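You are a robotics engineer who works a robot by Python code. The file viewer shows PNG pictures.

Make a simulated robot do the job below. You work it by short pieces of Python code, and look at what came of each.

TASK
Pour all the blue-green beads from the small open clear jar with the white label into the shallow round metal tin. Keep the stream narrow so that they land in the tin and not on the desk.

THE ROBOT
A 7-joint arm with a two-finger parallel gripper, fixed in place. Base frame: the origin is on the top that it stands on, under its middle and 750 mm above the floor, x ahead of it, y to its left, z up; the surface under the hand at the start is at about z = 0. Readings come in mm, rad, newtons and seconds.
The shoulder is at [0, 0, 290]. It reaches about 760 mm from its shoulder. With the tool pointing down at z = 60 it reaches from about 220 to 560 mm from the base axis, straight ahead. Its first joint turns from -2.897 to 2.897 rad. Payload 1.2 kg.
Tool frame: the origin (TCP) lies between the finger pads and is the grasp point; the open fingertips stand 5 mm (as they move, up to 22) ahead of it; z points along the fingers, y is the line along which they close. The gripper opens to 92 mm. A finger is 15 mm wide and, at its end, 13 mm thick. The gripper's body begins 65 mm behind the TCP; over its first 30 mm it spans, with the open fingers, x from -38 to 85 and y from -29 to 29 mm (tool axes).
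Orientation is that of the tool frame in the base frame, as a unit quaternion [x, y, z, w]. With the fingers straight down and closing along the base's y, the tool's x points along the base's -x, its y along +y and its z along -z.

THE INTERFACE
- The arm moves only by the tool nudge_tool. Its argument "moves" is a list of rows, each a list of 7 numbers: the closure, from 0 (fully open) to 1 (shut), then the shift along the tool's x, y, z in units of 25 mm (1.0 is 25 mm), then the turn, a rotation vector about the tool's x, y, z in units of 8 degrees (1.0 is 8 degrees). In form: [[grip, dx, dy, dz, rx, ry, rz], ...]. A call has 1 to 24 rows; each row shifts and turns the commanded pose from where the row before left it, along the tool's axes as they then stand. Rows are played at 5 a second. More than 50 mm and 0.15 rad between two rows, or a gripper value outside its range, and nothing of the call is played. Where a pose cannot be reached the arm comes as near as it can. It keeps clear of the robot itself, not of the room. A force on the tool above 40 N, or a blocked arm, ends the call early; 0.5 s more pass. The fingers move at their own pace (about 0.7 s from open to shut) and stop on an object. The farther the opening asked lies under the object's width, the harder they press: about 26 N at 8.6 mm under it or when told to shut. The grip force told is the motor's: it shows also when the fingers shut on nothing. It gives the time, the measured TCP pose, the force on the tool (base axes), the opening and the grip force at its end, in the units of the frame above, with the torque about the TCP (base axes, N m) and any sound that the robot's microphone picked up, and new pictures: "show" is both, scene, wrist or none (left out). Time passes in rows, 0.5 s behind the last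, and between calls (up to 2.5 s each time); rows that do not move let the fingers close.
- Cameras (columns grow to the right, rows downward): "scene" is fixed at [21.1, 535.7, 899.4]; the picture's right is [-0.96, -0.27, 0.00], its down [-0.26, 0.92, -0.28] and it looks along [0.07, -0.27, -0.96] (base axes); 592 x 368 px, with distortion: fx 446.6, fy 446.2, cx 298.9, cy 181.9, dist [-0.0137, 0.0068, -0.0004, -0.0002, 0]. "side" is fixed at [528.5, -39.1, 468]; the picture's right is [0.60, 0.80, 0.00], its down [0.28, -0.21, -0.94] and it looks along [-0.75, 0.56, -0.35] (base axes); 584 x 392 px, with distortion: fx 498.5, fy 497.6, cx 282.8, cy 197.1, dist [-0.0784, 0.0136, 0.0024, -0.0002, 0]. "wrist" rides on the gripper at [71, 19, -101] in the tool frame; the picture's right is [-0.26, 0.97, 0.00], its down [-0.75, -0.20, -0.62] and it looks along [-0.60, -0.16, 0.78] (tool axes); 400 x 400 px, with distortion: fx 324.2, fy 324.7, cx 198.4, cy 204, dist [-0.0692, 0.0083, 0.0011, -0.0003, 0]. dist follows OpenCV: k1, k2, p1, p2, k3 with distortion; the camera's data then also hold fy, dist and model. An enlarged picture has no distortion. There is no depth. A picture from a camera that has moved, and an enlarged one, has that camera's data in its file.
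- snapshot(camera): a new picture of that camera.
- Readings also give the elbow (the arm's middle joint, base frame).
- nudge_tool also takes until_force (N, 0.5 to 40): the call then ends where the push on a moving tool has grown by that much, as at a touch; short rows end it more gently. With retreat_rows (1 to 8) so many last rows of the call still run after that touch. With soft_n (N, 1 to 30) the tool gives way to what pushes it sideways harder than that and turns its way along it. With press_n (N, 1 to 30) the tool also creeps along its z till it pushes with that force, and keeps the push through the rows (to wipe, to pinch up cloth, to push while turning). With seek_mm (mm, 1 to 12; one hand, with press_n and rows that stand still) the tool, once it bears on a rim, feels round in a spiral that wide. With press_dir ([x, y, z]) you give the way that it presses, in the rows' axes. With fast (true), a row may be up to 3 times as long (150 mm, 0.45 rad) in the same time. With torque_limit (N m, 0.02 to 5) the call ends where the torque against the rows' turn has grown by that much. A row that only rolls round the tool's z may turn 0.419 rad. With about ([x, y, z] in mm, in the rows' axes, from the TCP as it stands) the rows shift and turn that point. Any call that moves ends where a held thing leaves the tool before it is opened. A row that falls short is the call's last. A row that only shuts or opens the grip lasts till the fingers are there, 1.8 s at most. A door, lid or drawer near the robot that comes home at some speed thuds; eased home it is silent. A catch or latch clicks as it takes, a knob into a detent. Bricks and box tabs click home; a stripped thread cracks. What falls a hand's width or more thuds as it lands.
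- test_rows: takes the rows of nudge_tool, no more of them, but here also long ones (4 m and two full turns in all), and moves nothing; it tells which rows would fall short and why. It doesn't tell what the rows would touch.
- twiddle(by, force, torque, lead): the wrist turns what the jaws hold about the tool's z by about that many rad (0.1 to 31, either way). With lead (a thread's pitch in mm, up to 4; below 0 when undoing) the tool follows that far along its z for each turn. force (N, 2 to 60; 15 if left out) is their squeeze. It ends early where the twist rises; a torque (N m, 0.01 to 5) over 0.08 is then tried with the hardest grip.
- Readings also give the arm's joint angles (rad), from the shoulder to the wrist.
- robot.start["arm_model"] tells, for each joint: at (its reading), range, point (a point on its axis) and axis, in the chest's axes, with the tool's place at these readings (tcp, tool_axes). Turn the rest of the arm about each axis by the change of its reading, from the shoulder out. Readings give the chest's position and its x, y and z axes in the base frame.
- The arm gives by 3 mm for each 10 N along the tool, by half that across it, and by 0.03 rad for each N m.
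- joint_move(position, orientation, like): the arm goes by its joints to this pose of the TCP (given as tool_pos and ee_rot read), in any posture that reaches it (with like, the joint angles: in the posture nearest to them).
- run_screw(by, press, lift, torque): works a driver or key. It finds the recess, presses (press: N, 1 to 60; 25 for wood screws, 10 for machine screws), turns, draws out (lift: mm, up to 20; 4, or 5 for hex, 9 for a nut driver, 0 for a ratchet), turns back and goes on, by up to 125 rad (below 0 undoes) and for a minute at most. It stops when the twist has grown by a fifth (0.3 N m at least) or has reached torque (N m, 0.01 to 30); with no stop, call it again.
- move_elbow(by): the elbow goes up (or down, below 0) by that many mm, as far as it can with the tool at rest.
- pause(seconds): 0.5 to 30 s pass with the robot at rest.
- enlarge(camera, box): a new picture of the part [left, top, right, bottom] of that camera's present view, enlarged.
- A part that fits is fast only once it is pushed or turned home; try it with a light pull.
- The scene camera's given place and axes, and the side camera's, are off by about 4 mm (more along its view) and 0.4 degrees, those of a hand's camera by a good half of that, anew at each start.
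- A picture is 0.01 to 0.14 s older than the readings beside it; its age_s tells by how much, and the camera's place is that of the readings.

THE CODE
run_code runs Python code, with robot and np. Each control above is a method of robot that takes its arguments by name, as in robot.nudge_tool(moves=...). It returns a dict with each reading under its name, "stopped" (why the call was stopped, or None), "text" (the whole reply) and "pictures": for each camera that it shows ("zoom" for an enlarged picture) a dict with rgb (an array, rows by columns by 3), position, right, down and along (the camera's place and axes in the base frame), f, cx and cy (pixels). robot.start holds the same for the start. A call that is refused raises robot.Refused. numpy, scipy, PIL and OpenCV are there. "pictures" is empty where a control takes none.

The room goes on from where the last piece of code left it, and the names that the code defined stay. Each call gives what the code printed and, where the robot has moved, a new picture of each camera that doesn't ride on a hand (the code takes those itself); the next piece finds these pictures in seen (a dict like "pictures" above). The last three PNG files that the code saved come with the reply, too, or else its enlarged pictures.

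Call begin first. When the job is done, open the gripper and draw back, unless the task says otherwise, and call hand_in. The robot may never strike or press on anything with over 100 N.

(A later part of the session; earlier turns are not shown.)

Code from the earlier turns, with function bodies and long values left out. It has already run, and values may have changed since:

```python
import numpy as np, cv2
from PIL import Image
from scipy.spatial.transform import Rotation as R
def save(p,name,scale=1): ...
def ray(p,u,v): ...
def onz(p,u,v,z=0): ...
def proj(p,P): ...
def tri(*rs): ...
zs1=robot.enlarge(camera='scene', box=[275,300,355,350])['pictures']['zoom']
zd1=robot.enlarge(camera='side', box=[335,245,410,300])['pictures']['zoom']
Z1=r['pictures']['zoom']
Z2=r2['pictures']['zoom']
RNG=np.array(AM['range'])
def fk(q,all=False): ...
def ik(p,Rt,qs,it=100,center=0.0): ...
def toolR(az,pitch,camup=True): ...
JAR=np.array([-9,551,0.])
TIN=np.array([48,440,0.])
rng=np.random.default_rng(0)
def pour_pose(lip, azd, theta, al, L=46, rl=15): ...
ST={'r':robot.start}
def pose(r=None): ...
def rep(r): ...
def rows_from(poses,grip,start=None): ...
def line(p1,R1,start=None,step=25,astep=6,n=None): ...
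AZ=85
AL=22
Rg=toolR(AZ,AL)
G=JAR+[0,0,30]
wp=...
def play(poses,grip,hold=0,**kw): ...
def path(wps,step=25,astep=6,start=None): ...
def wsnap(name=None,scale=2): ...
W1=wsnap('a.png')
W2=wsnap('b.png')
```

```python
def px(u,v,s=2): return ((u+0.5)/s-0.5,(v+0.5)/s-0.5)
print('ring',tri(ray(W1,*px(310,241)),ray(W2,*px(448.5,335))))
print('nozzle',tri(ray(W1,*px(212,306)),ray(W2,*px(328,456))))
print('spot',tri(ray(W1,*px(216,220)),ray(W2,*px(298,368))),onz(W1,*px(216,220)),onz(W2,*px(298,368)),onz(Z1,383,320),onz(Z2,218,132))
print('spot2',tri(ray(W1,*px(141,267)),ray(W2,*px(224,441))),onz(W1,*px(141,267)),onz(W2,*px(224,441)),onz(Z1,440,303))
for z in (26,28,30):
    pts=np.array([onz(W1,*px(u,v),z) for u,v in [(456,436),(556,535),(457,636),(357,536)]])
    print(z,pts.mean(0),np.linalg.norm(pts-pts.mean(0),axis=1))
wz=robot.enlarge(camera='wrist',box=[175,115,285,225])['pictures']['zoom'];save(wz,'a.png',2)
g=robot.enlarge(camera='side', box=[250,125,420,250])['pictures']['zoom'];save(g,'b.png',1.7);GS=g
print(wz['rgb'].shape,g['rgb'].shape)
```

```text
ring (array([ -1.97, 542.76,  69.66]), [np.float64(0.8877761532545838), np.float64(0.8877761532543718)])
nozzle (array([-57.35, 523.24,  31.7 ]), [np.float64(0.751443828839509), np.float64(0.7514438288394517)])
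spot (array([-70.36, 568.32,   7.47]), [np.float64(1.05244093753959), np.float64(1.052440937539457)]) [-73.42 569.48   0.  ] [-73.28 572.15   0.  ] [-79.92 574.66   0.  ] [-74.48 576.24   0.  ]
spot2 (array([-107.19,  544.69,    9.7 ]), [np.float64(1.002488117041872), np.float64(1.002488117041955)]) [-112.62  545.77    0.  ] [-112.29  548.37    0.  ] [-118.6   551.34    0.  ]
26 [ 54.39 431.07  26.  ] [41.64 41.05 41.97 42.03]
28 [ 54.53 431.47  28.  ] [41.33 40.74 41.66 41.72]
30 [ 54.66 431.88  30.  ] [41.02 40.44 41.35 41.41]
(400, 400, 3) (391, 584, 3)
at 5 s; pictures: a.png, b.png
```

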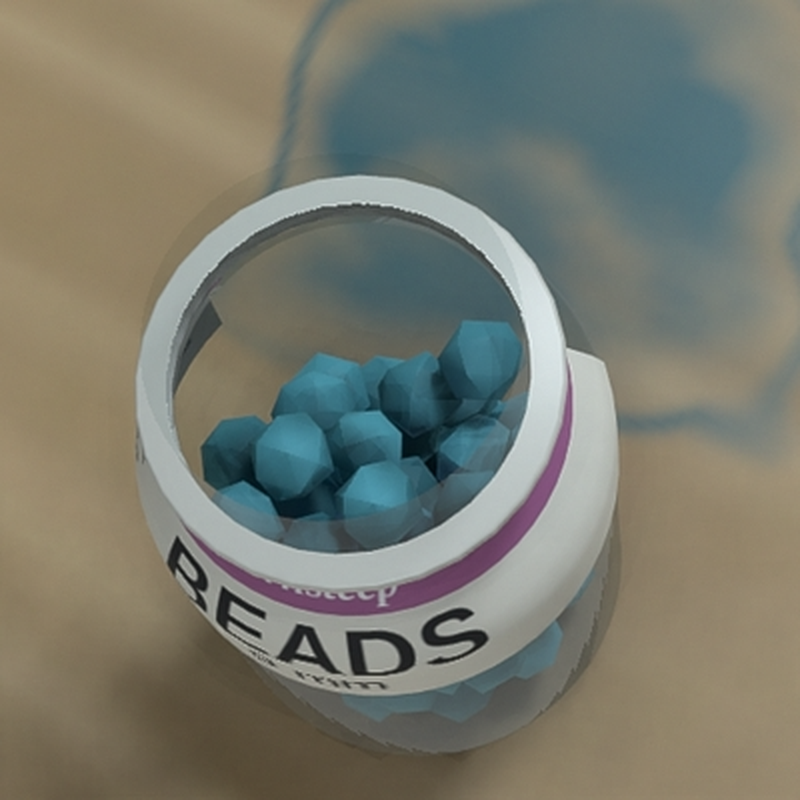

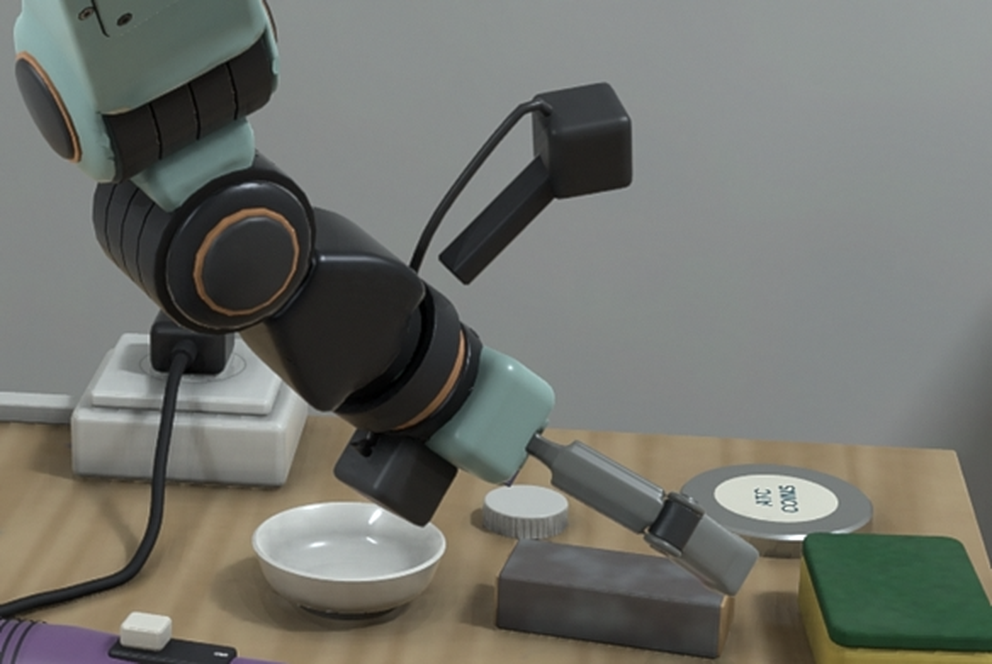

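```python
p,Rm=pose()
def ontool(pic,u,v,y,p,Rm):
    o,d=ray(pic,u,v);o=Rm.T@(o-p);d=Rm.T@d
    return o+d*(y-o[1])/d[1]
print('Y',Rm[:,1])
for n,(u,v,y) in dict(tip_top=(757,553,55),tip_bot=(735,594,55),box1=(420,526,0),box2=(335,470,12),box3=(458,472,0),box4=(385,505,12),cam1=(631,186,20),cam2=(612,84,15),cam3=(556,197,30),cam4=(540,95,20),wr1=(320,411,15),wr2=(243,335,15),j6=(246,261,30),j6b=(215,332,30),green=(503,484,20)).items():
    print(n,ontool(GS,*px(u,v,1.7),y,p,Rm))
im=cv2.resize(GS['rgb'],None,fx=1.7,fy=1.7,interpolation=cv2.INTER_CUBIC)
for P in [(0,46,5),(0,-46,5),(7.5,59,5),(-7.5,59,5),(71,19,-101),(0,0,-65),(0,30,-196),(0,0,0),(-38,0,-95)]:
    u,v=(proj(GS,p+Rm@np.array(P))[0]+0.5)*1.7-0.5
    cv2.circle(im,(int(round(u)),int(round(v))),3,(255,0,0),-1)
Image.fromarray(im).save('a.png')
im=cv2.resize(W2['rgb'],None,fx=2,fy=2,interpolation=cv2.INTER_CUBIC)
for P in [(7.5,46,5),(-7.5,46,5),(7.5,-46,5),(-7.5,-46,5),(0,0,0)]:
    u,v=(proj(W2,p+Rm@np.array(P))[0]+0.5)*2-0.5
    cv2.circle(im,(int(round(u)),int(round(v))),2,(255,0,0),-1)
Image.fromarray(im).save('b.png')
```

```text
Y [ 1.   -0.04  0.  ]
tip_top [12.69 55.    3.14]
tip_bot [-1.22 55.    3.75]
box1 [-31.66   0.   -70.06]
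box2 [ -32.04   12.   -121.64]
box3 [-11.98   0.   -67.7 ]
box4 [-32.74  12.   -98.13]
cam1 [ 83.2   20.   -85.09]
cam2 [ 103.8    15.   -107.27]
cam3 [  64.21   30.   -118.09]
cam4 [  86.22   20.   -133.51]
wr1 [ -20.75   15.   -140.26]
wr2 [ -15.14   15.   -177.5 ]
j6 [  -0.23   30.   -201.21]
j6b [ -19.92   30.   -198.15]
green [ -9.46  20.   -69.09]
at 5 s; pictures: a.png, b.png
```

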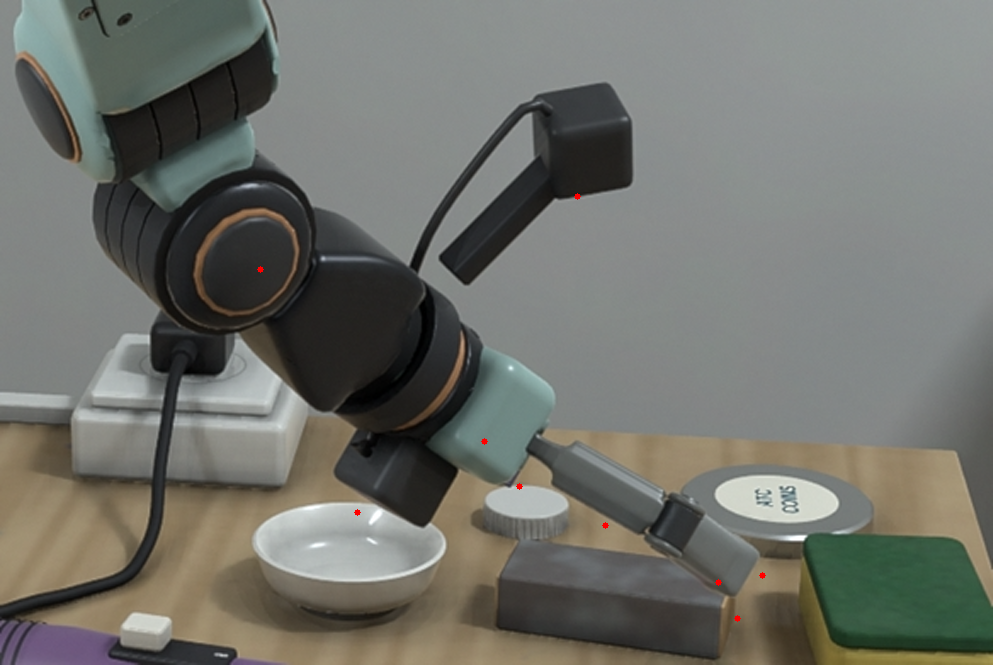

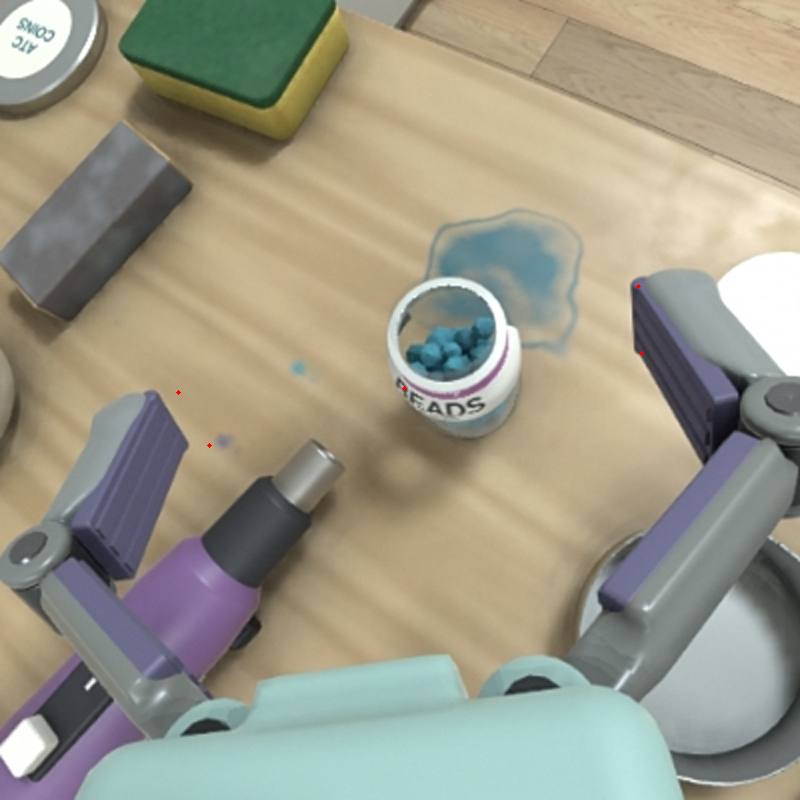

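```python
JAR=np.array([-2,544,0.]);TIN=np.array([54,432,0.])
AZ=85;AL=22;L=42
Rg=toolR(AZ,AL);G=JAR+[0,0,34]
wp=[(G-Rg[:,2]*55,Rg),(G,Rg),(G+[0,0,80],Rg)]
print(robot.test_rows(moves=rows_from(wp,0))['text'])
for azd in (250,265,280,295,310,330):
    w2=list(wp)
    w2.append((np.array([50,500,130.]),toolR(115,AL+20)))
    w2.append((np.array([100,430,140.]),toolR(160,AL+40)))
    w2.append((np.array([110,410,140.]),toolR(210,AL+45)))
    w2.append((np.array([100,410,140.]),toolR(azd,AL+45)))
    a_=np.radians(azd);d=np.array([np.cos(a_),np.sin(a_),0])
    for th,zl in ((55,90),(65,65),(80,45),(95,38),(110,35),(125,35),(140,38),(150,50)):
        w2.append(pour_pose(TIN+[0,0,zl]-d*12,azd,th,AL,L))
    print(azd,robot.test_rows(moves=rows_from(w2,0))['text'])
    q=np.array(ST['r']['joint angles'])
    for i,(p,Rt) in enumerate(w2):
        for pp,RR in line(p,Rt,fk(q),40,15): q,ep,er=ik(pp,RR,q,40,0.1)
        if azd in (280,310): print('    ',i+1,p.round(),q,round(ep,1),round(er,3))
```

```text
every row is in reach
250 would fall short: row 8, 14, 15 (row 8: the arm would meet the robot's body; short by 50.0 mm and 0.087 rad; another posture of the arm reaches the last pose)
265 would fall short: row 8, 9, 10, 11, 12, 13, 14, 15 (row 8: the arm would meet the robot's body; short by 32.0 mm and 0.052 rad; another posture of the arm reaches the last pose)
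280 would fall short: row 7, 8, 9, 10, 11, 12, 13, 14, 15 (row 7: the arm would meet the robot's body; short by 3.0 mm and 0.419 rad; another posture of the arm reaches the last pose)
     1 [ -6. 493.  55.] [-0.81  1.53  0.92  2.   -0.08 -1.22  2.01] 0.0 0.0
     2 [ -2. 544.  34.] [-0.83  1.67  1.01  1.74 -0.09 -1.05  1.88] 0.0 0.0
     3 [ -2. 544. 114.] [-0.73  1.66  1.35  1.88  0.37 -1.08  2.01] 0.0 0.0
     4 [ 50. 500. 130.] [-0.46  1.35  1.37  1.83  0.52 -0.1   1.88] 0.0 0.0
     5 [100. 430. 140.] [-0.54  1.06  1.1   1.53  0.6   0.79  1.18] 0.0 0.0
     6 [110. 410. 140.] [-0.94  0.96  0.58  1.26  0.58  1.25  0.31] 0.0 0.0
     7 [100. 410. 140.] [-1.33  0.96  0.04  1.17  0.69  1.35 -0.92] 47.8 0.114
     8 [ 44. 486.  78.] [-1.33  1.2   0.18  0.86  0.69  1.25 -0.8 ] 80.5 0.167
     9 [ 44. 488.  61.] [-1.3   1.18  0.57  1.05  0.86  0.84 -0.88] 0.0 0.0
     10 [ 44. 487.  52.] [-1.02  1.15  0.88  1.44  0.76  0.36 -0.77] 0.0 0.0
     11 [ 45. 484.  57.] [-0.82  1.16  0.99  1.73  0.61 -0.02 -0.74] 0.0 0.0
     12 [ 46. 478.  63.] [-0.66  1.21  1.02  1.94  0.41 -0.37 -0.83] 0.0 0.0
     13 [ 47. 469.  71.] [-0.52  1.32  0.96  2.08  0.05 -0.65 -1.14] 0.0 0.0
     14 [ 49. 459.  80.] [-0.46  1.46  0.78  2.12 -0.58 -0.72 -1.67] 0.0 0.0
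     15 [ 51. 452.  94.] [-0.44  1.57  0.7   2.11 -0.92 -0.64 -1.97] 0.0 0.0
295 would fall short: row 7, 8, 9, 10, 11, 12, 13, 14, 15 (row 7: the arm would meet the robot's body; short by 3.0 mm and 0.401 rad; another posture of the arm reaches the last pose)
310 would fall short: row 7, 8, 9, 10, 11, 12, 13, 14, 15 (row 7: the arm would meet the robot's body; short by 4.0 mm and 0.663 rad; another posture of the arm reaches the last pose)
     1 [ -6. 493.  55.] [-0.81  1.53  0.92  2.   -0.08 -1.22  2.01] 0.0 0.0
     2 [ -2. 544.  34.] [-0.83  1.67  1.01  1.74 -0.09 -1.05  1.88] 0.0 0.0
     3 [ -2. 544. 114.] [-0.73  1.66  1.35  1.88  0.37 -1.08  2.01] 0.0 0.0
     4 [ 50. 500. 130.] [-0.46  1.35  1.37  1.83  0.52 -0.1   1.88] 0.0 0.0
     5 [100. 430. 140.] [-0.54  1.06  1.1   1.53  0.6   0.79  1.18] 0.0 0.0
     6 [110. 410. 140.] [-0.94  0.96  0.58  1.26  0.58  1.25  0.31] 0.0 0.0
     7 [100. 410. 140.] [-1.33  0.97  0.36  1.19  1.24  1.02 -1.71] 25.4 0.06
     8 [ 19. 474.  78.] [-1.33  1.19  0.48  0.93  1.14  0.95 -1.54] 76.1 0.163
     9 [ 18. 475.  61.] [-1.27  1.18  0.75  1.15  1.01  0.68 -1.4 ] 0.0 0.0
     10 [ 18. 475.  52.] [-0.98  1.2   0.98  1.45  0.8   0.39 -1.31] 0.0 0.0
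     11 [ 20. 472.  57.] [-0.74  1.24  1.08  1.67  0.58  0.19 -1.32] 0.0 0.0
     12 [ 24. 467.  63.] [-0.55  1.31  1.09  1.81  0.32  0.06 -1.42] 0.0 0.0
     13 [ 30. 461.  71.] [-0.4   1.41  1.04  1.88  0.02  0.02 -1.59] 0.0 0.0
     14 [ 36. 453.  80.] [-0.34  1.49  0.9   1.88 -0.34  0.08 -1.72] 0.0 0.0
     15 [ 41. 447.  94.] [-0.31  1.55  0.83  1.85 -0.55  0.15 -1.76] 0.0 0.0
330 would fall short: row 7, 8, 9, 10, 11, 12, 13, 14, 15 (row 7: the arm would meet the robot's body; short by 5.0 mm and 0.995 rad; another posture of the arm reaches the last pose)
at 5 s; pictures: scene, side
```

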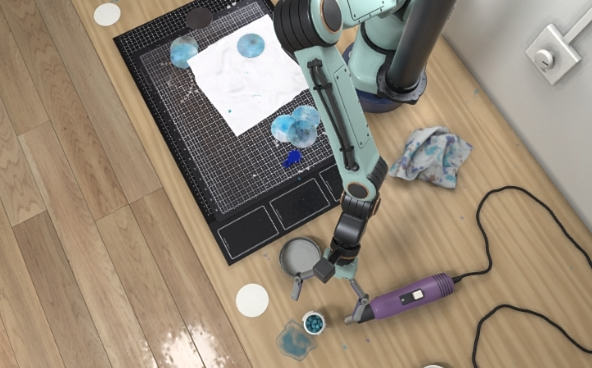

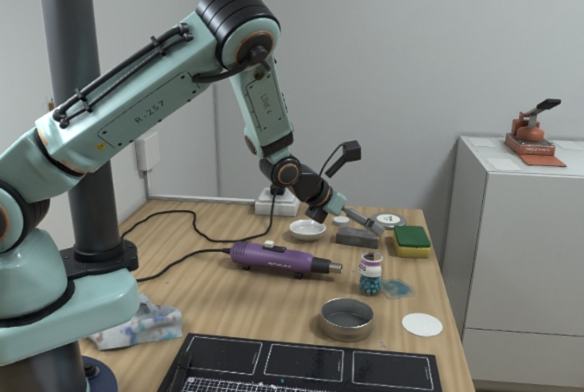

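```python
def jar_frame(azd,theta):
    a_,t_=np.radians([azd,theta]);d=np.array([np.cos(a_),np.sin(a_),0]);z=np.array([0,0,1.])
    return d,np.sin(t_)*d+np.cos(t_)*z,np.cos(t_)*d-np.sin(t_)*z
def orient(azd,theta,phi,al):
    d,ax,hh=jar_frame(azd,theta)
    return R.from_rotvec(np.radians(theta)*np.cross([0,0,1.],d)).as_matrix()@toolR(azd-phi,al)
def pour2(lip,azd,theta,phi,al=22,L=42,rl=16):
    d,ax,hh=jar_frame(azd,theta)
    return np.array(lip)-ax*L-hh*rl,orient(azd,theta,phi,al)
# hand outline (tool frame)
cr=np.array([-0.26,0.97,0]);cd=np.array([-0.75,-0.2,-0.62]);ca=np.array([-0.6,-0.16,0.78]);c0=np.array([71,19,-101.])
CAM=np.array([c0+cr*a+cd*b+ca*c for a in (-16,16) for b in (-16,16) for c in (3,-30)])
BOX=np.array([[-38,y,z] for y in (-15,15) for z in np.linspace(-66,-120,6)])
BODY=np.array([[x,y,z] for x in (-16,16) for y in (-29,29) for z in (-65,-95)])
WR=np.array([[36*np.cos(a),36*np.sin(a),z] for a in np.arange(0,6.28,.4) for z in (-135,-165,-196,-225)])
def FING(w): return np.array([[x,s*y,z] for s in (-1,1) for x in (-8,8) for y,z in ((w/2,19),(w/2+13,19),(w/2+13,0),(w/2+16,-24),(w/2,0))])
def clear(p,Rm,pts):
    P=p+pts@Rm.T
    rr=np.linalg.norm(P[:,:2]-TIN[:2],axis=1)
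    dt=np.hypot(rr-42,np.maximum(P[:,2]-29,0))
    return round(P[:,2].min()),round(dt.min())
for azd,phi in ((240,45),(225,45),(255,45),(240,30),(255,30),(270,45)):
    w2=list(wp)
    w2.append((np.array([60,510,130.]),toolR(115,AL)))
    w2.append((np.array([85,480,120.]),orient(azd,25,90,AL)))
    w2.append((np.array([85,480,100.]),orient(azd,42,phi+10,AL)))
    d=jar_frame(azd,0)[0];n0=len(w2)
    for th,zl in ((55,75),(65,60),(80,45),(95,38),(110,35),(125,35),(135,38),(145,45)):
        w2.append(pour2(TIN+[0,0,zl]-d*12,azd,th,phi))
    print(azd,phi,robot.test_rows(moves=rows_from(w2,0))['text'])
    q=np.array(ST['r']['joint angles'])
    for i,(p,Rt) in enumerate(w2):
        for pp,RR in line(p,Rt,fk(q),40,15): q,ep,er=ik(pp,RR,q,40,0.1)
        if (azd,phi) in ((240,45),(255,30)) and i>2: print('    ',i+1,p.round(),q,round(ep,1),round(er,3),'cam',clear(p,Rt,CAM),'fing',clear(p,Rt,FING(46)),'wr',clear(p,Rt,WR))
```

```text
240 45 every row is in reach
     4 [ 60. 510. 130.] [-0.4   1.39  1.09  1.87 -0.11 -0.19  1.69] 0.0 0.0 cam (220, 193) fing (115, 96) wr (147, 124)
     5 [ 85. 480. 120.] [-0.41  1.37  0.89  1.55 -0.4   0.52  1.15] 0.0 0.0 cam (208, 184) fing (92, 63) wr (132, 143)
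     6 [ 85. 480. 100.] [-0.69  1.27  0.7   1.22 -0.33  0.95  0.81] 0.0 0.0 cam (202, 176) fing (64, 35) wr (158, 166)
     7 [ 82. 480.  64.] [-0.77  1.21  0.58  1.32 -0.24  0.76  0.53] 0.0 0.0 cam (161, 132) fing (26, 7) wr (142, 142)
     8 [ 82. 481.  57.] [-0.74  1.17  0.59  1.47 -0.21  0.53  0.38] 0.0 0.0 cam (140, 111) fing (18, 1) wr (135, 130)
     9 [ 82. 481.  53.] [-0.69  1.14  0.6   1.67 -0.22  0.2   0.16] 0.0 0.0 cam (112, 85) fing (14, 8) wr (124, 116)
     10 [ 80. 477.  58.] [-0.63  1.15  0.63  1.83 -0.27 -0.12 -0.09] 0.0 0.0 cam (88, 65) fing (18, 11) wr (113, 105)
     11 [ 77. 472.  64.] [-0.58  1.22  0.64  1.96 -0.41 -0.39 -0.43] 0.0 0.0 cam (64, 51) fing (27, 14) wr (99, 97)
     12 [ 73. 464.  72.] [-0.51  1.36  0.64  2.03 -0.65 -0.56 -0.89] 0.0 0.0 cam (37, 43) fing (39, 19) wr (82, 89)
     13 [ 69. 458.  79.] [-0.48  1.47  0.63  2.04 -0.86 -0.58 -1.24] 0.0 0.0 cam (19, 41) fing (50, 27) wr (71, 86)
     14 [ 65. 452.  89.] [-0.43  1.6   0.64  2.04 -1.02 -0.51 -1.57] 0.0 0.0 cam (5, 38) fing (65, 38) wr (62, 85)
225 45 every row is in reach
255 45 every row is in reach
240 30 every row is in reach
255 30 every row is in reach
     4 [ 60. 510. 130.] [-0.4   1.39  1.09  1.87 -0.11 -0.19  1.69] 0.0 0.0 cam (220, 193) fing (115, 96) wr (147, 124)
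     5 [ 85. 480. 120.] [-0.51  1.46  0.9   1.24 -0.45  0.93  1.17] 0.0 0.0 cam (208, 187) fing (92, 64) wr (132, 153)
     6 [ 85. 480. 100.] [-0.97  1.41  0.59  0.65 -0.37  1.53  0.68] 0.0 0.0 cam (212, 183) fing (66, 39) wr (178, 188)
     7 [ 68. 486.  64.] [-1.07  1.25  0.3   0.96 -0.42  1.13  0.52] 0.0 0.0 cam (167, 139) fing (31, 6) wr (164, 156)
     8 [ 69. 487.  57.] [-1.06  1.14  0.28  1.21 -0.34  0.84  0.34] 0.0 0.0 cam (147, 118) fing (23, 3) wr (160, 144)
     9 [ 69. 486.  53.] [-0.92  1.07  0.46  1.51 -0.14  0.45  0.03] 0.0 0.0 cam (119, 90) fing (18, 10) wr (151, 129)
     10 [ 68. 483.  58.] [-0.81  1.05  0.55  1.74 -0.14  0.07 -0.18] 0.0 0.0 cam (94, 70) fing (22, 14) wr (139, 117)
     11 [ 66. 476.  64.] [-0.69  1.1   0.61  1.92 -0.23 -0.27 -0.44] 0.0 0.0 cam (70, 54) fing (31, 16) wr (121, 106)
     12 [ 64. 468.  72.] [-0.6   1.22  0.63  2.03 -0.47 -0.52 -0.84] 0.0 0.0 cam (44, 45) fing (43, 23) wr (100, 96)
     13 [ 62. 461.  79.] [-0.53  1.35  0.62  2.06 -0.7  -0.59 -1.2 ] 0.0 0.0 cam (25, 43) fing (53, 30) wr (86, 91)
     14 [ 60. 454.  89.] [-0.47  1.49  0.63  2.06 -0.92 -0.56 -1.55] 0.0 0.0 cam (10, 40) fing (68, 41) wr (74, 89)
270 45 every row is in reach
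at 5 s; pictures: scene, side
```

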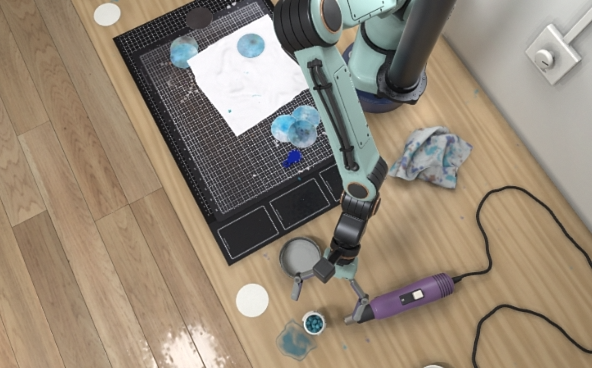

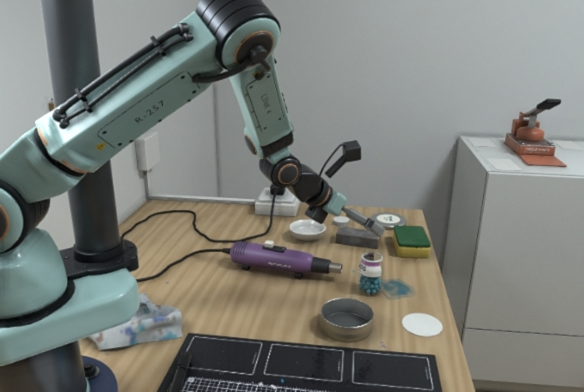

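```python
r=play(path([(G-Rg[:,2]*55+[0,0,12],Rg)],step=12,astep=3),0.32,hold=3)
W3=wsnap('a.png')
zs=robot.enlarge(camera='scene', box=[255,245,385,350])['pictures']['zoom'];save(zs,'b.png',1.6)
zd=robot.enlarge(camera='side', box=[270,215,420,345])['pictures']['zoom'];save(zd,'c.png',1.6)
```

```text
t 7.2 pos [ -8.6 492.3  67.7] Z [ 0.08  0.92 -0.38] X [0.03 0.38 0.93] F [1.2, -0.7, -0.5] M [0.02, -0.01, 0.02] w 63.0 gf 0.1 q [-1.038, 1.257, 0.73, 2.032, 0.293, -1.194, 2.719] stop None
    ['mean force: [-0.03, -0.27, -0.09]', "joints allow a turn about the tool's z of: [1.92, -0.873]"]
at 7 s; pictures: scene, side, a.png, b.png, c.png
```

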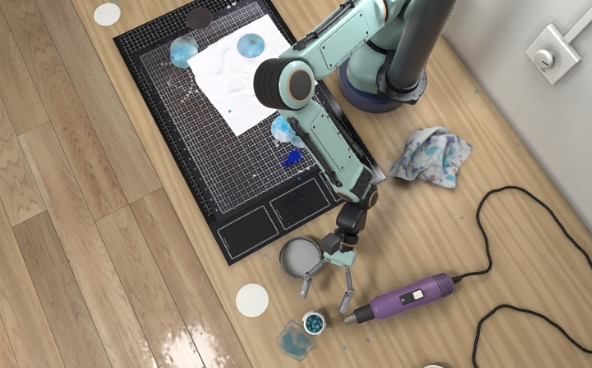

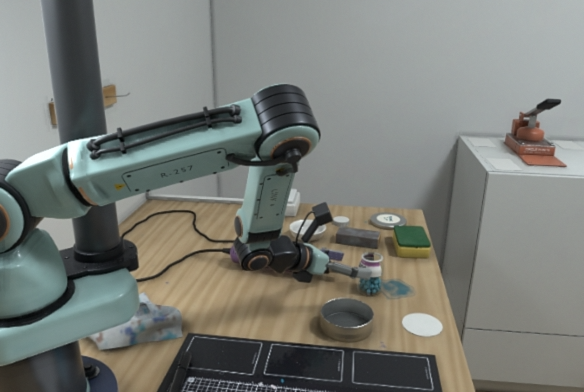

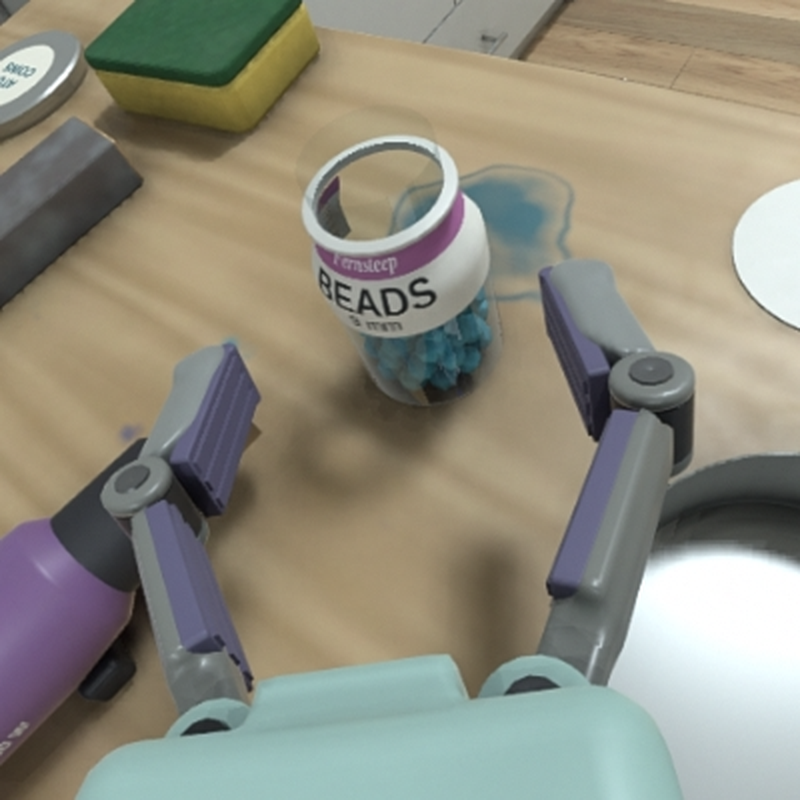

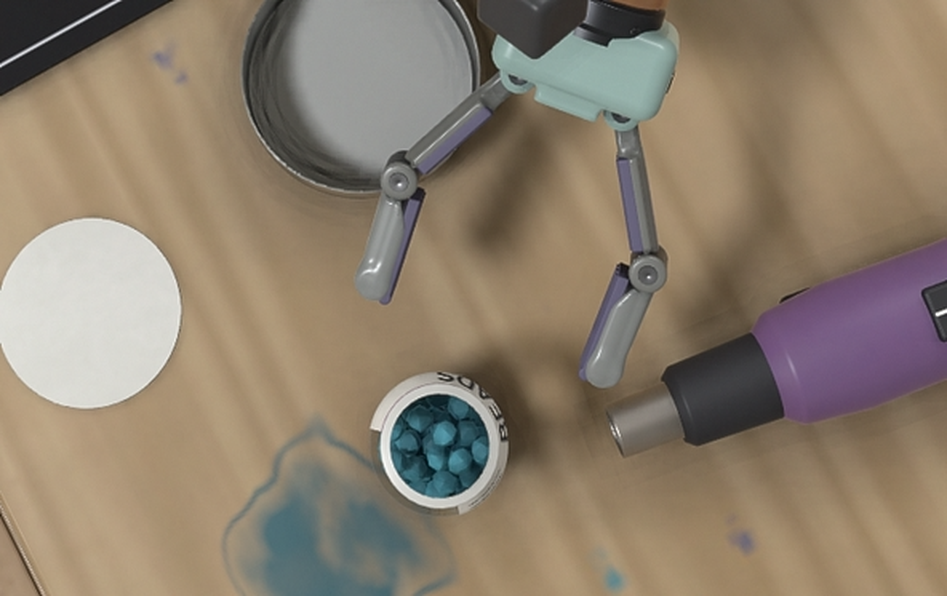

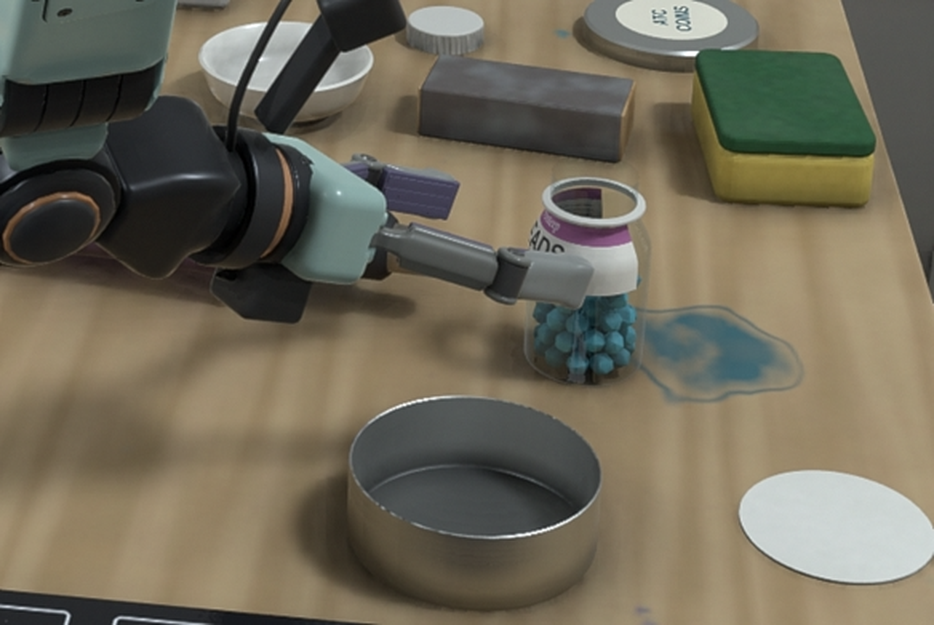

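```python
p,Rm=pose()
t1=onz(zs,*px(388,303,1.6),66);t2=onz(zs,*px(582,377,1.6),66);k1=onz(zs,*px(398,182,1.6),85);k2=onz(zs,*px(648,273,1.6),85)
jr=onz(zs,*px(440,447,1.6),67)
print(t1,t2,np.linalg.norm(t1-t2),k1,k2,np.linalg.norm(k1-k2),jr)
mt=(t1+t2)/2;mk=(k1+k2)/2
print('mid tip tool',Rm.T@(mt-p),'mid kn',Rm.T@(mk-p),'jar',Rm.T@(jr-p))
print('nozzle',onz(zs,*px(608,408,1.6),28),onz(zs,*px(623,457,1.6),28))
tp=np.array([onz(zs,*px(u,v,1.6),28) for u,v in [(243,72),(362,194),(483,72)]]);print('tin',tp)
# wrist
print('ring wrist',tri(ray(W1,*px(310,241)),ray(W2,*px(448.5,335)),ray(W3,*px(381,194))))
for n,(u,v,x) in dict(l=(231,343,7.5),r=(545,270,7.5),kl=(133,479,10),kr=(650,371,10)).items():
    o,d=ray(W3,*px(u,v));o=Rm.T@(o-p);d=Rm.T@d;print(n,o+d*(x-o[0])/d[0])
o,d=ray(W3,*px(381,194));P=o+d*(67-o[2])/d[2];print(P,Rm.T@(P-p))
# side
for n,(u,v,y) in dict(tipT=(592,266,40),tipB=(583,306,40),farT=(460,178,-31.5),farB=(448,219,-31.5)).items():
    print(n,ontool(zd,*px(u,v,1.6),y,p,Rm))
```

```text
[ 16.82 510.39  66.  ] [-48.35 515.79  66.  ] 65.39105865460473 [ 23.66 474.44  85.  ] [-59.04 480.4   85.  ] 82.91259468623906 [-10.47 548.23  67.  ]
mid tip tool [ 5.97 -8.86 19.29] mid kn [ 10.14  -7.88 -20.94] jar [20.25 -6.51 51.76]
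nozzle [-62.18 522.11  28.  ] [-70.63 535.73  28.  ]
tin [[ 84.64 448.77  28.  ]
 [ 34.5  477.24  28.  ]
 [  5.54 426.75  28.  ]]
ring wrist (array([ -1.62, 542.75,  69.46]), [np.float64(0.7674544128246826), np.float64(1.1337311785714033), np.float64(0.7660900396051101)])
l [  7.5  -33.29  18.17]
r [ 7.5  34.34 17.72]
kl [ 10.   -40.7  -23.74]
kr [ 10.    42.74 -23.23]
[ -1.07 545.27  67.  ] [19.47  3.1  49.75]
tipT [10.1  40.   18.58]
tipB [-4.73 40.   21.54]
farT [ 12.71 -31.5   16.07]
farB [ -3.55 -31.5   17.57]
at 7 s; pictures: none, as the robot has not moved
```

```python
JAR=np.array([-1.8,545.8,0.]);TIN=np.array([54,434.5,0.]);G=JAR+[0,0,34]
r=play(path([(G-Rg[:,2]*35+[0,0,8],Rg),(G+[0,0,3],Rg)],step=6,astep=3),0.32,hold=2,until_force=5)
W4=wsnap('a.png')
zs=robot.enlarge(camera='scene', box=[265,260,375,355])['pictures']['zoom'];save(zs,'b.png',1.6)
zd=robot.enlarge(camera='side', box=[290,225,420,345])['pictures']['zoom'];save(zd,'c.png',1.6)
```

```text
t 10.2 pos [ -1.8 546.7  36.2] Z [ 0.08  0.92 -0.38] X [0.04 0.37 0.93] F [-0.4, -0.1, 0.4] M [-0.03, 0.02, 0.01] w 63.0 gf 0.1 q [-1.082, 1.382, 0.689, 1.735, 0.115, -1.04, 2.532] stop None
    ['mean force: [0.48, 0.55, 0.08]', "joints allow a turn about the tool's z of: [1.745, -0.698]"]
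at 10 s; pictures: scene, side, a.png, b.png, c.png
```

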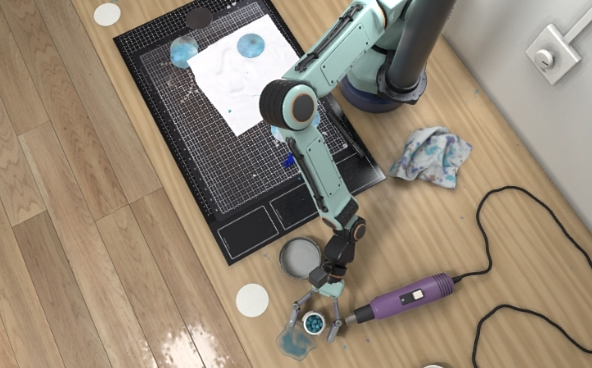

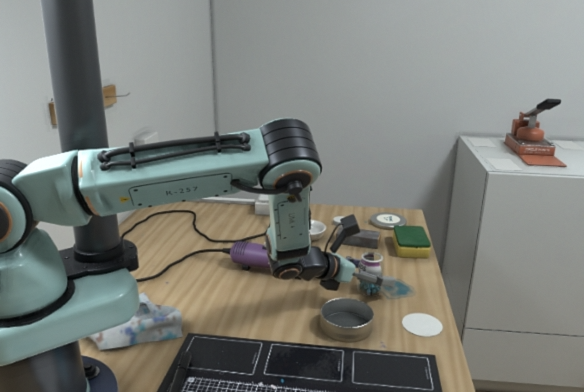

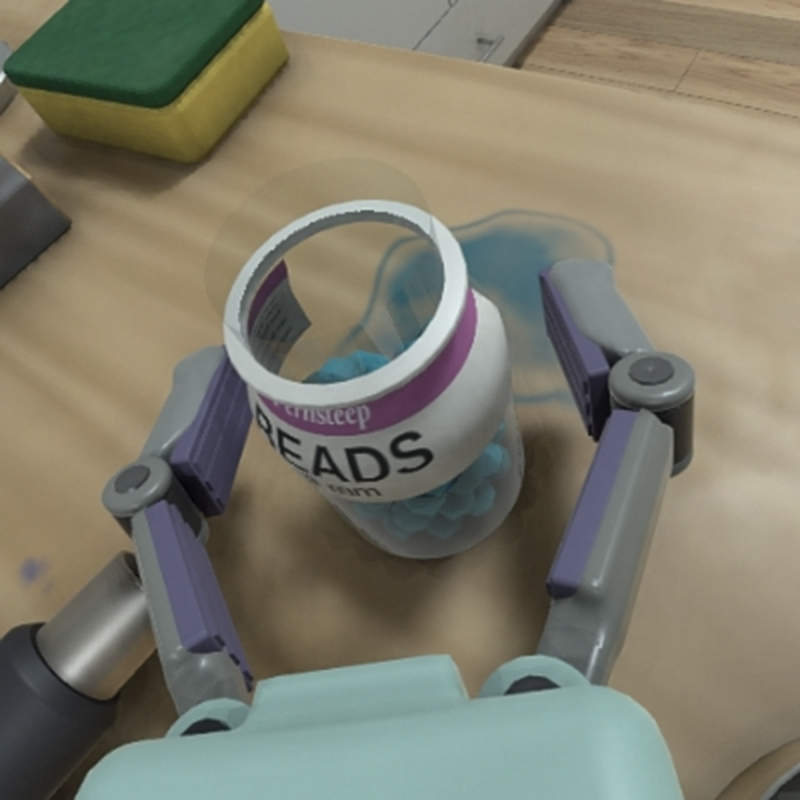

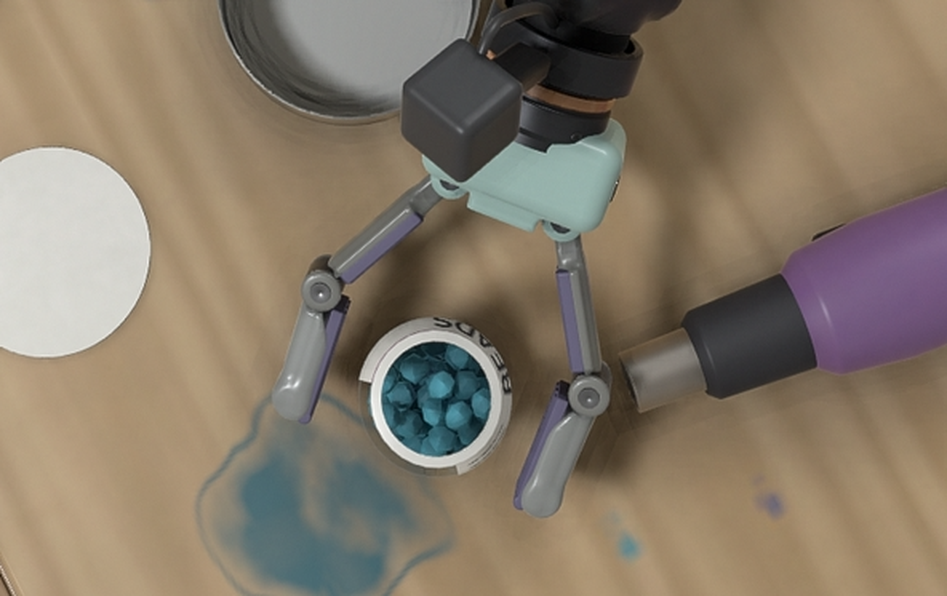

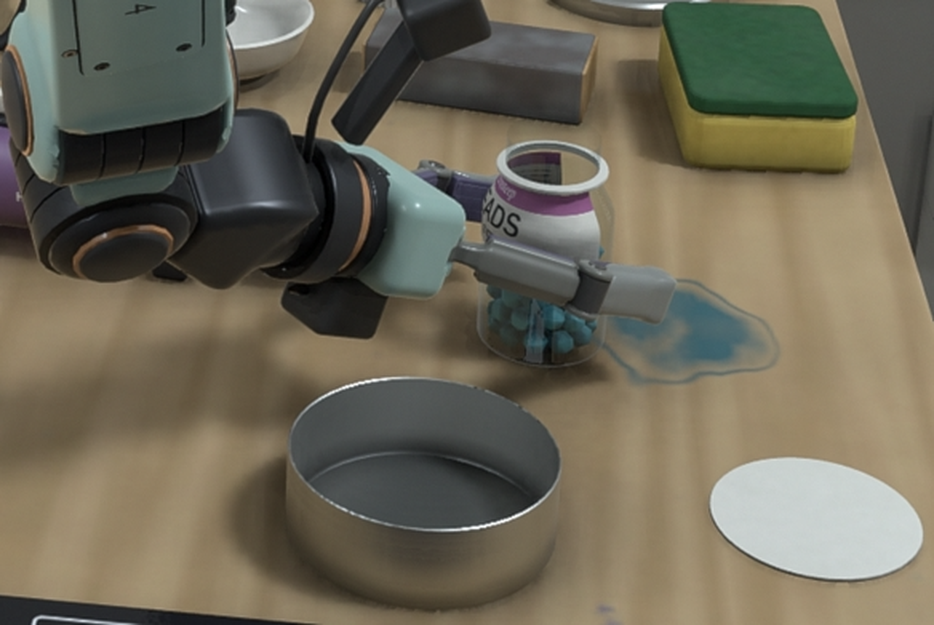

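```python
p,Rm=pose()
d=Rm.T@np.array([0,0,-3.])/25
r=rep(robot.nudge_tool(moves=[[0.32,*(d/2),0,0,0],[0.32,*(d/2),0,0,0],[0.32,0,0,0,0,0,0]],until_force=4))
r=rep(robot.nudge_tool(moves=[[g,0,0,0,0,0,0] for g in (0.40,0.46,0.50,0.54,0.58,0.62,0.62,0.62)]))
W5=wsnap('a.png');PG=pose()
zs=robot.enlarge(camera='scene', box=[265,260,375,355])['pictures']['zoom'];save(zs,'b.png',1.6)
```

```text
t 11.0 pos [ -1.3 547.   33.4] Z [ 0.08  0.92 -0.38] X [0.04 0.37 0.93] F [0.5, 0.5, -0.4] M [-0.03, 0.01, 0.01] w 63.0 gf 0.0 q [-1.086, 1.388, 0.684, 1.731, 0.108, -1.042, 2.531] stop None
    ["joints allow a turn about the tool's z of: [1.745, -0.698]"]
t 13.6 pos [ -1.4 547.   33.3] Z [ 0.08  0.92 -0.38] X [0.04 0.37 0.93] F [0.6, -0.4, 0.6] M [-0.03, 0.02, -0.02] w 42.9 gf 19.8 q [-1.086, 1.388, 0.684, 1.73, 0.106, -1.042, 2.529] stop None
    ['mean force: [0.17, -0.07, 0.16]', "joints allow a turn about the tool's z of: [1.745, -0.698]"]
at 14 s; pictures: scene, side, a.png, b.png
```

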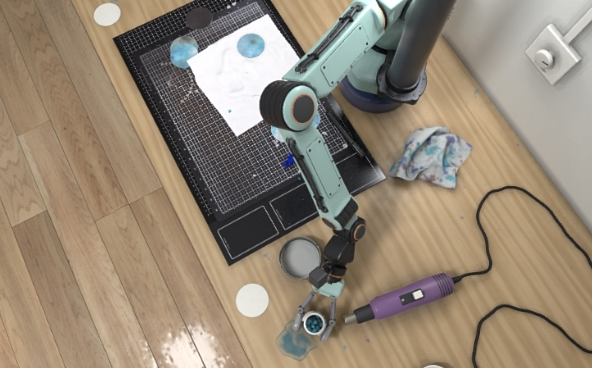

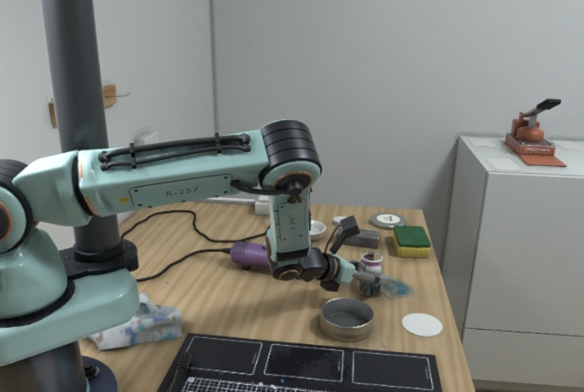

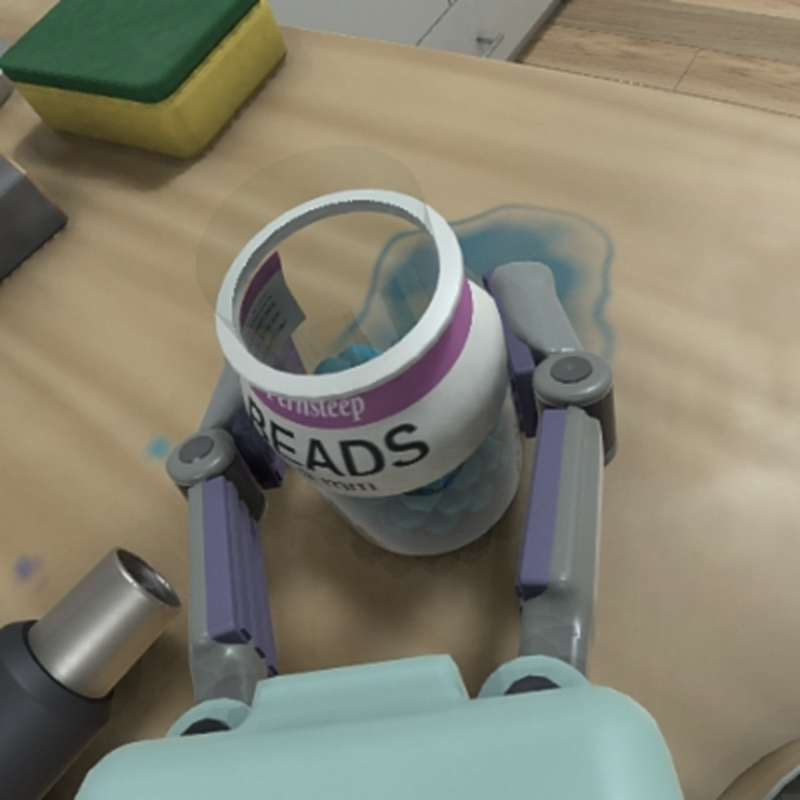

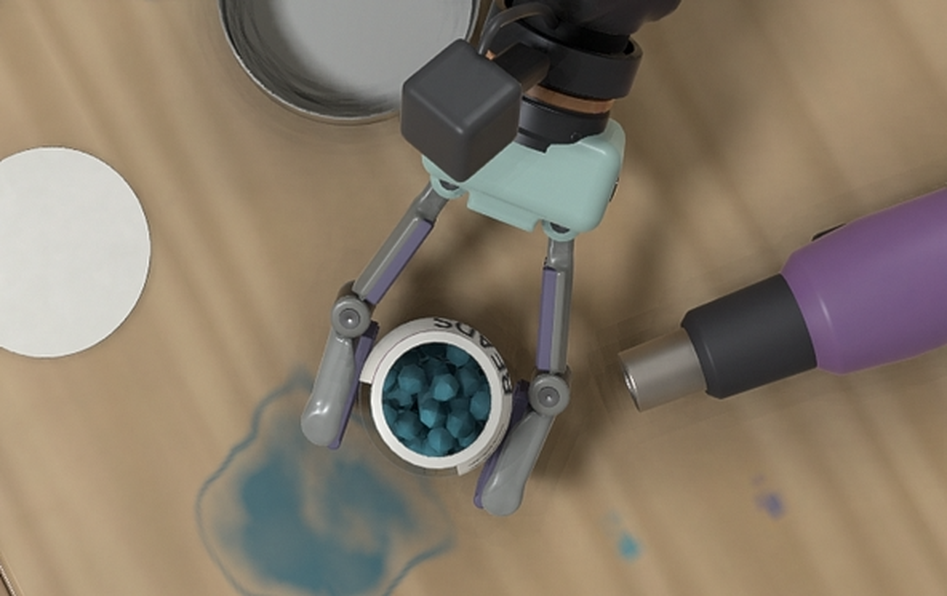

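```python
GR=0.66
r=rep(robot.nudge_tool(moves=[[GR,0,0,0,0,0,0]]*3))
PG=pose();F0=r['text']
p,Rm=pose()
r=play(path([(p+[0,0,12],Rm)],step=4)+path([(p+[0,0,80],Rm)],step=10,start=(p+[0,0,12],Rm)),GR,hold=4)
W6=wsnap()
p,Rm=pose()
AXJ=PG[1].T@np.array([0,0,1.]);CJ=PG[1].T@(np.array([-1.6,545.6,0])-PG[0])
def circ(c,ax,rad,n=60):
    e1=np.cross(ax,[0.3,0.5,0.1]);e1/=np.linalg.norm(e1);e2=np.cross(ax,e1)
    a=np.linspace(0,2*np.pi,n,endpoint=False)
    return c+rad*(np.outer(np.cos(a),e1)+np.outer(np.sin(a),e2))
def overlay(pic,sets,name,s=2):
    im=cv2.resize(pic['rgb'],None,fx=s,fy=s,interpolation=cv2.INTER_CUBIC)
    for P,col in sets:
        for u,v in (proj(pic,P)+0.5)*s-0.5:
            if abs(u)<5000 and abs(v)<5000: cv2.circle(im,(int(round(u)),int(round(v))),1,col,-1)
    Image.fromarray(im).save(name)
def jarsets(p,Rm,off=np.zeros(3)):
    return [(circ(p+Rm@(CJ+AXJ*z)+off,Rm@AXJ,rad),col) for z,rad,col in ((0,22,(255,0,0)),(66,18.5,(0,255,0)),(76,16,(255,0,0)),(46,22.3,(255,255,0)))]
overlay(W6,jarsets(p,Rm),'a.png')
zd=robot.enlarge(camera='side', box=[335,190,415,265])['pictures']['zoom'];overlay(zd,jarsets(p,Rm),'b.png',1.8)
```

```text
t 14.4 pos [ -1.4 547.   33.3] Z [ 0.08  0.92 -0.38] X [0.04 0.37 0.93] F [0.2, -0.7, -0.3] M [0.0, 0.0, 0.02] w 42.9 gf 25.9 q [-1.086, 1.388, 0.684, 1.731, 0.108, -1.042, 2.529] stop None
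    ['mean force: [-0.2, -0.16, 0.17]', "joints allow a turn about the tool's z of: [1.745, -0.698]"]
t 17.2 pos [ -1.  547.2 112.3] Z [ 0.08  0.92 -0.38] X [0.04 0.37 0.93] F [-0.5, -0.1, 0.4] M [-0.03, -0.03, 0.01] w 31.8 gf 0.1 q [-0.969, 1.241, 0.923, 1.862, 0.398, -0.974, 2.639] stop stopped in row 12: the held thing left the tool; the commanded pose is now the measured one
    ['mean force: [0.21, -0.1, 0.51]', "joints allow a turn about the tool's z of: [1.571, -1.396]", 'stopped in row 12: the held thing left the tool; the commanded pose is now the measured one']
at 17 s; pictures: scene, side, a.png, b.png
```

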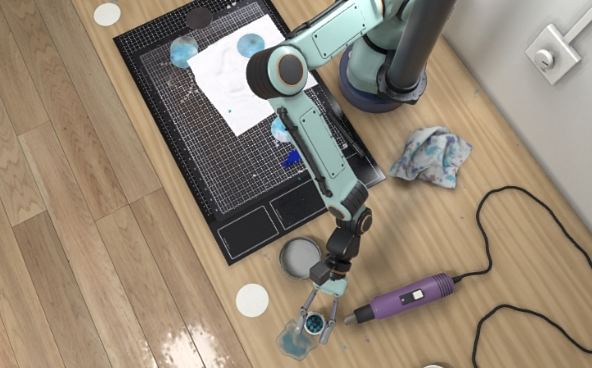

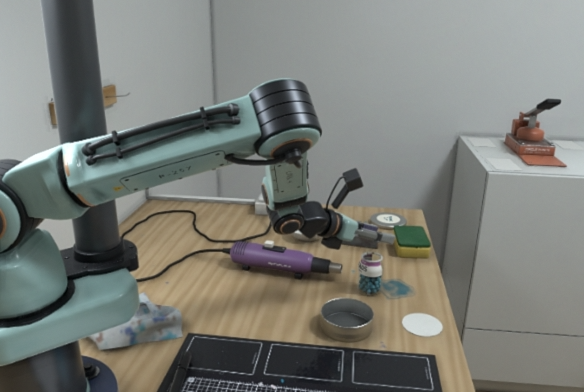

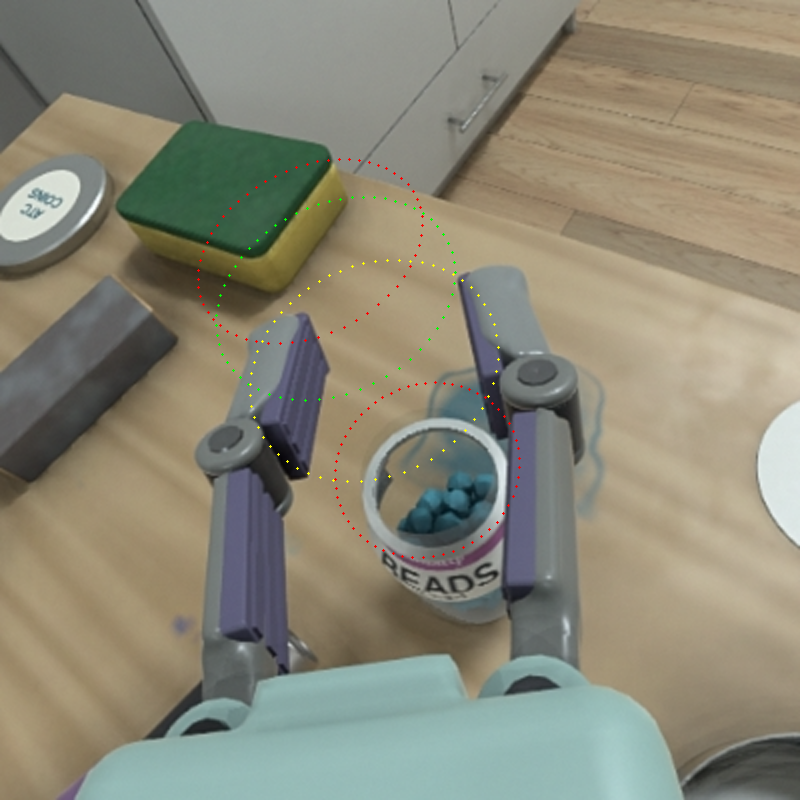

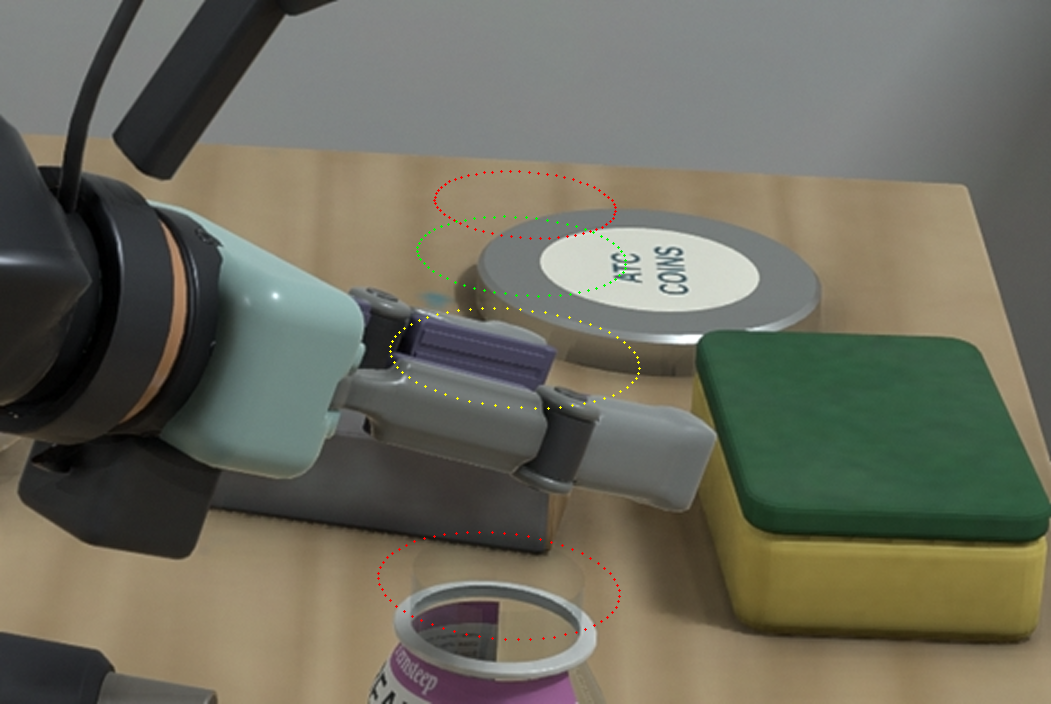

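```python
print(r['text'])
a=robot.enlarge(camera='scene', box=[275,300,355,350])['pictures']['zoom']
b=robot.enlarge(camera='side', box=[335,245,410,300])['pictures']['zoom']
Image.fromarray(np.hstack([zs1['rgb'],a['rgb']])).save('a.png')
Image.fromarray(np.hstack([zd1['rgb'],b['rgb']])).save('b.png')
wz=robot.enlarge(camera='wrist',box=[160,190,290,320])['pictures']['zoom'];save(wz,'c.png',2)
```

```text
t: 17.2
tool_pos: [-1.0, 547.2, 112.3]
ee_rot: [0.613, 0.559, 0.412, -0.378]
wrist_force: [-0.5, -0.1, 0.4]
mean force: [0.21, -0.1, 0.51]
moment: [-0.03, -0.03, 0.01]
width: 31.8
gripper_force: 0.1
joint angles: [-0.969, 1.241, 0.923, 1.862, 0.398, -0.974, 2.639]
elbow: [138.2, 247.7, 366.9]
joints allow a turn about the tool's z of: [1.571, -1.396]
chest position: [0.7, -0.5, 291.2]
chest axes: [[1.0, 0.0, 0.0], [0.0, 1.0, 0.0], [0.0, 0.0, 1.0]]
stopped in row 12: the held thing left the tool; the commanded pose is now the measured one
at 17 s; pictures: a.png, b.png, c.png
```

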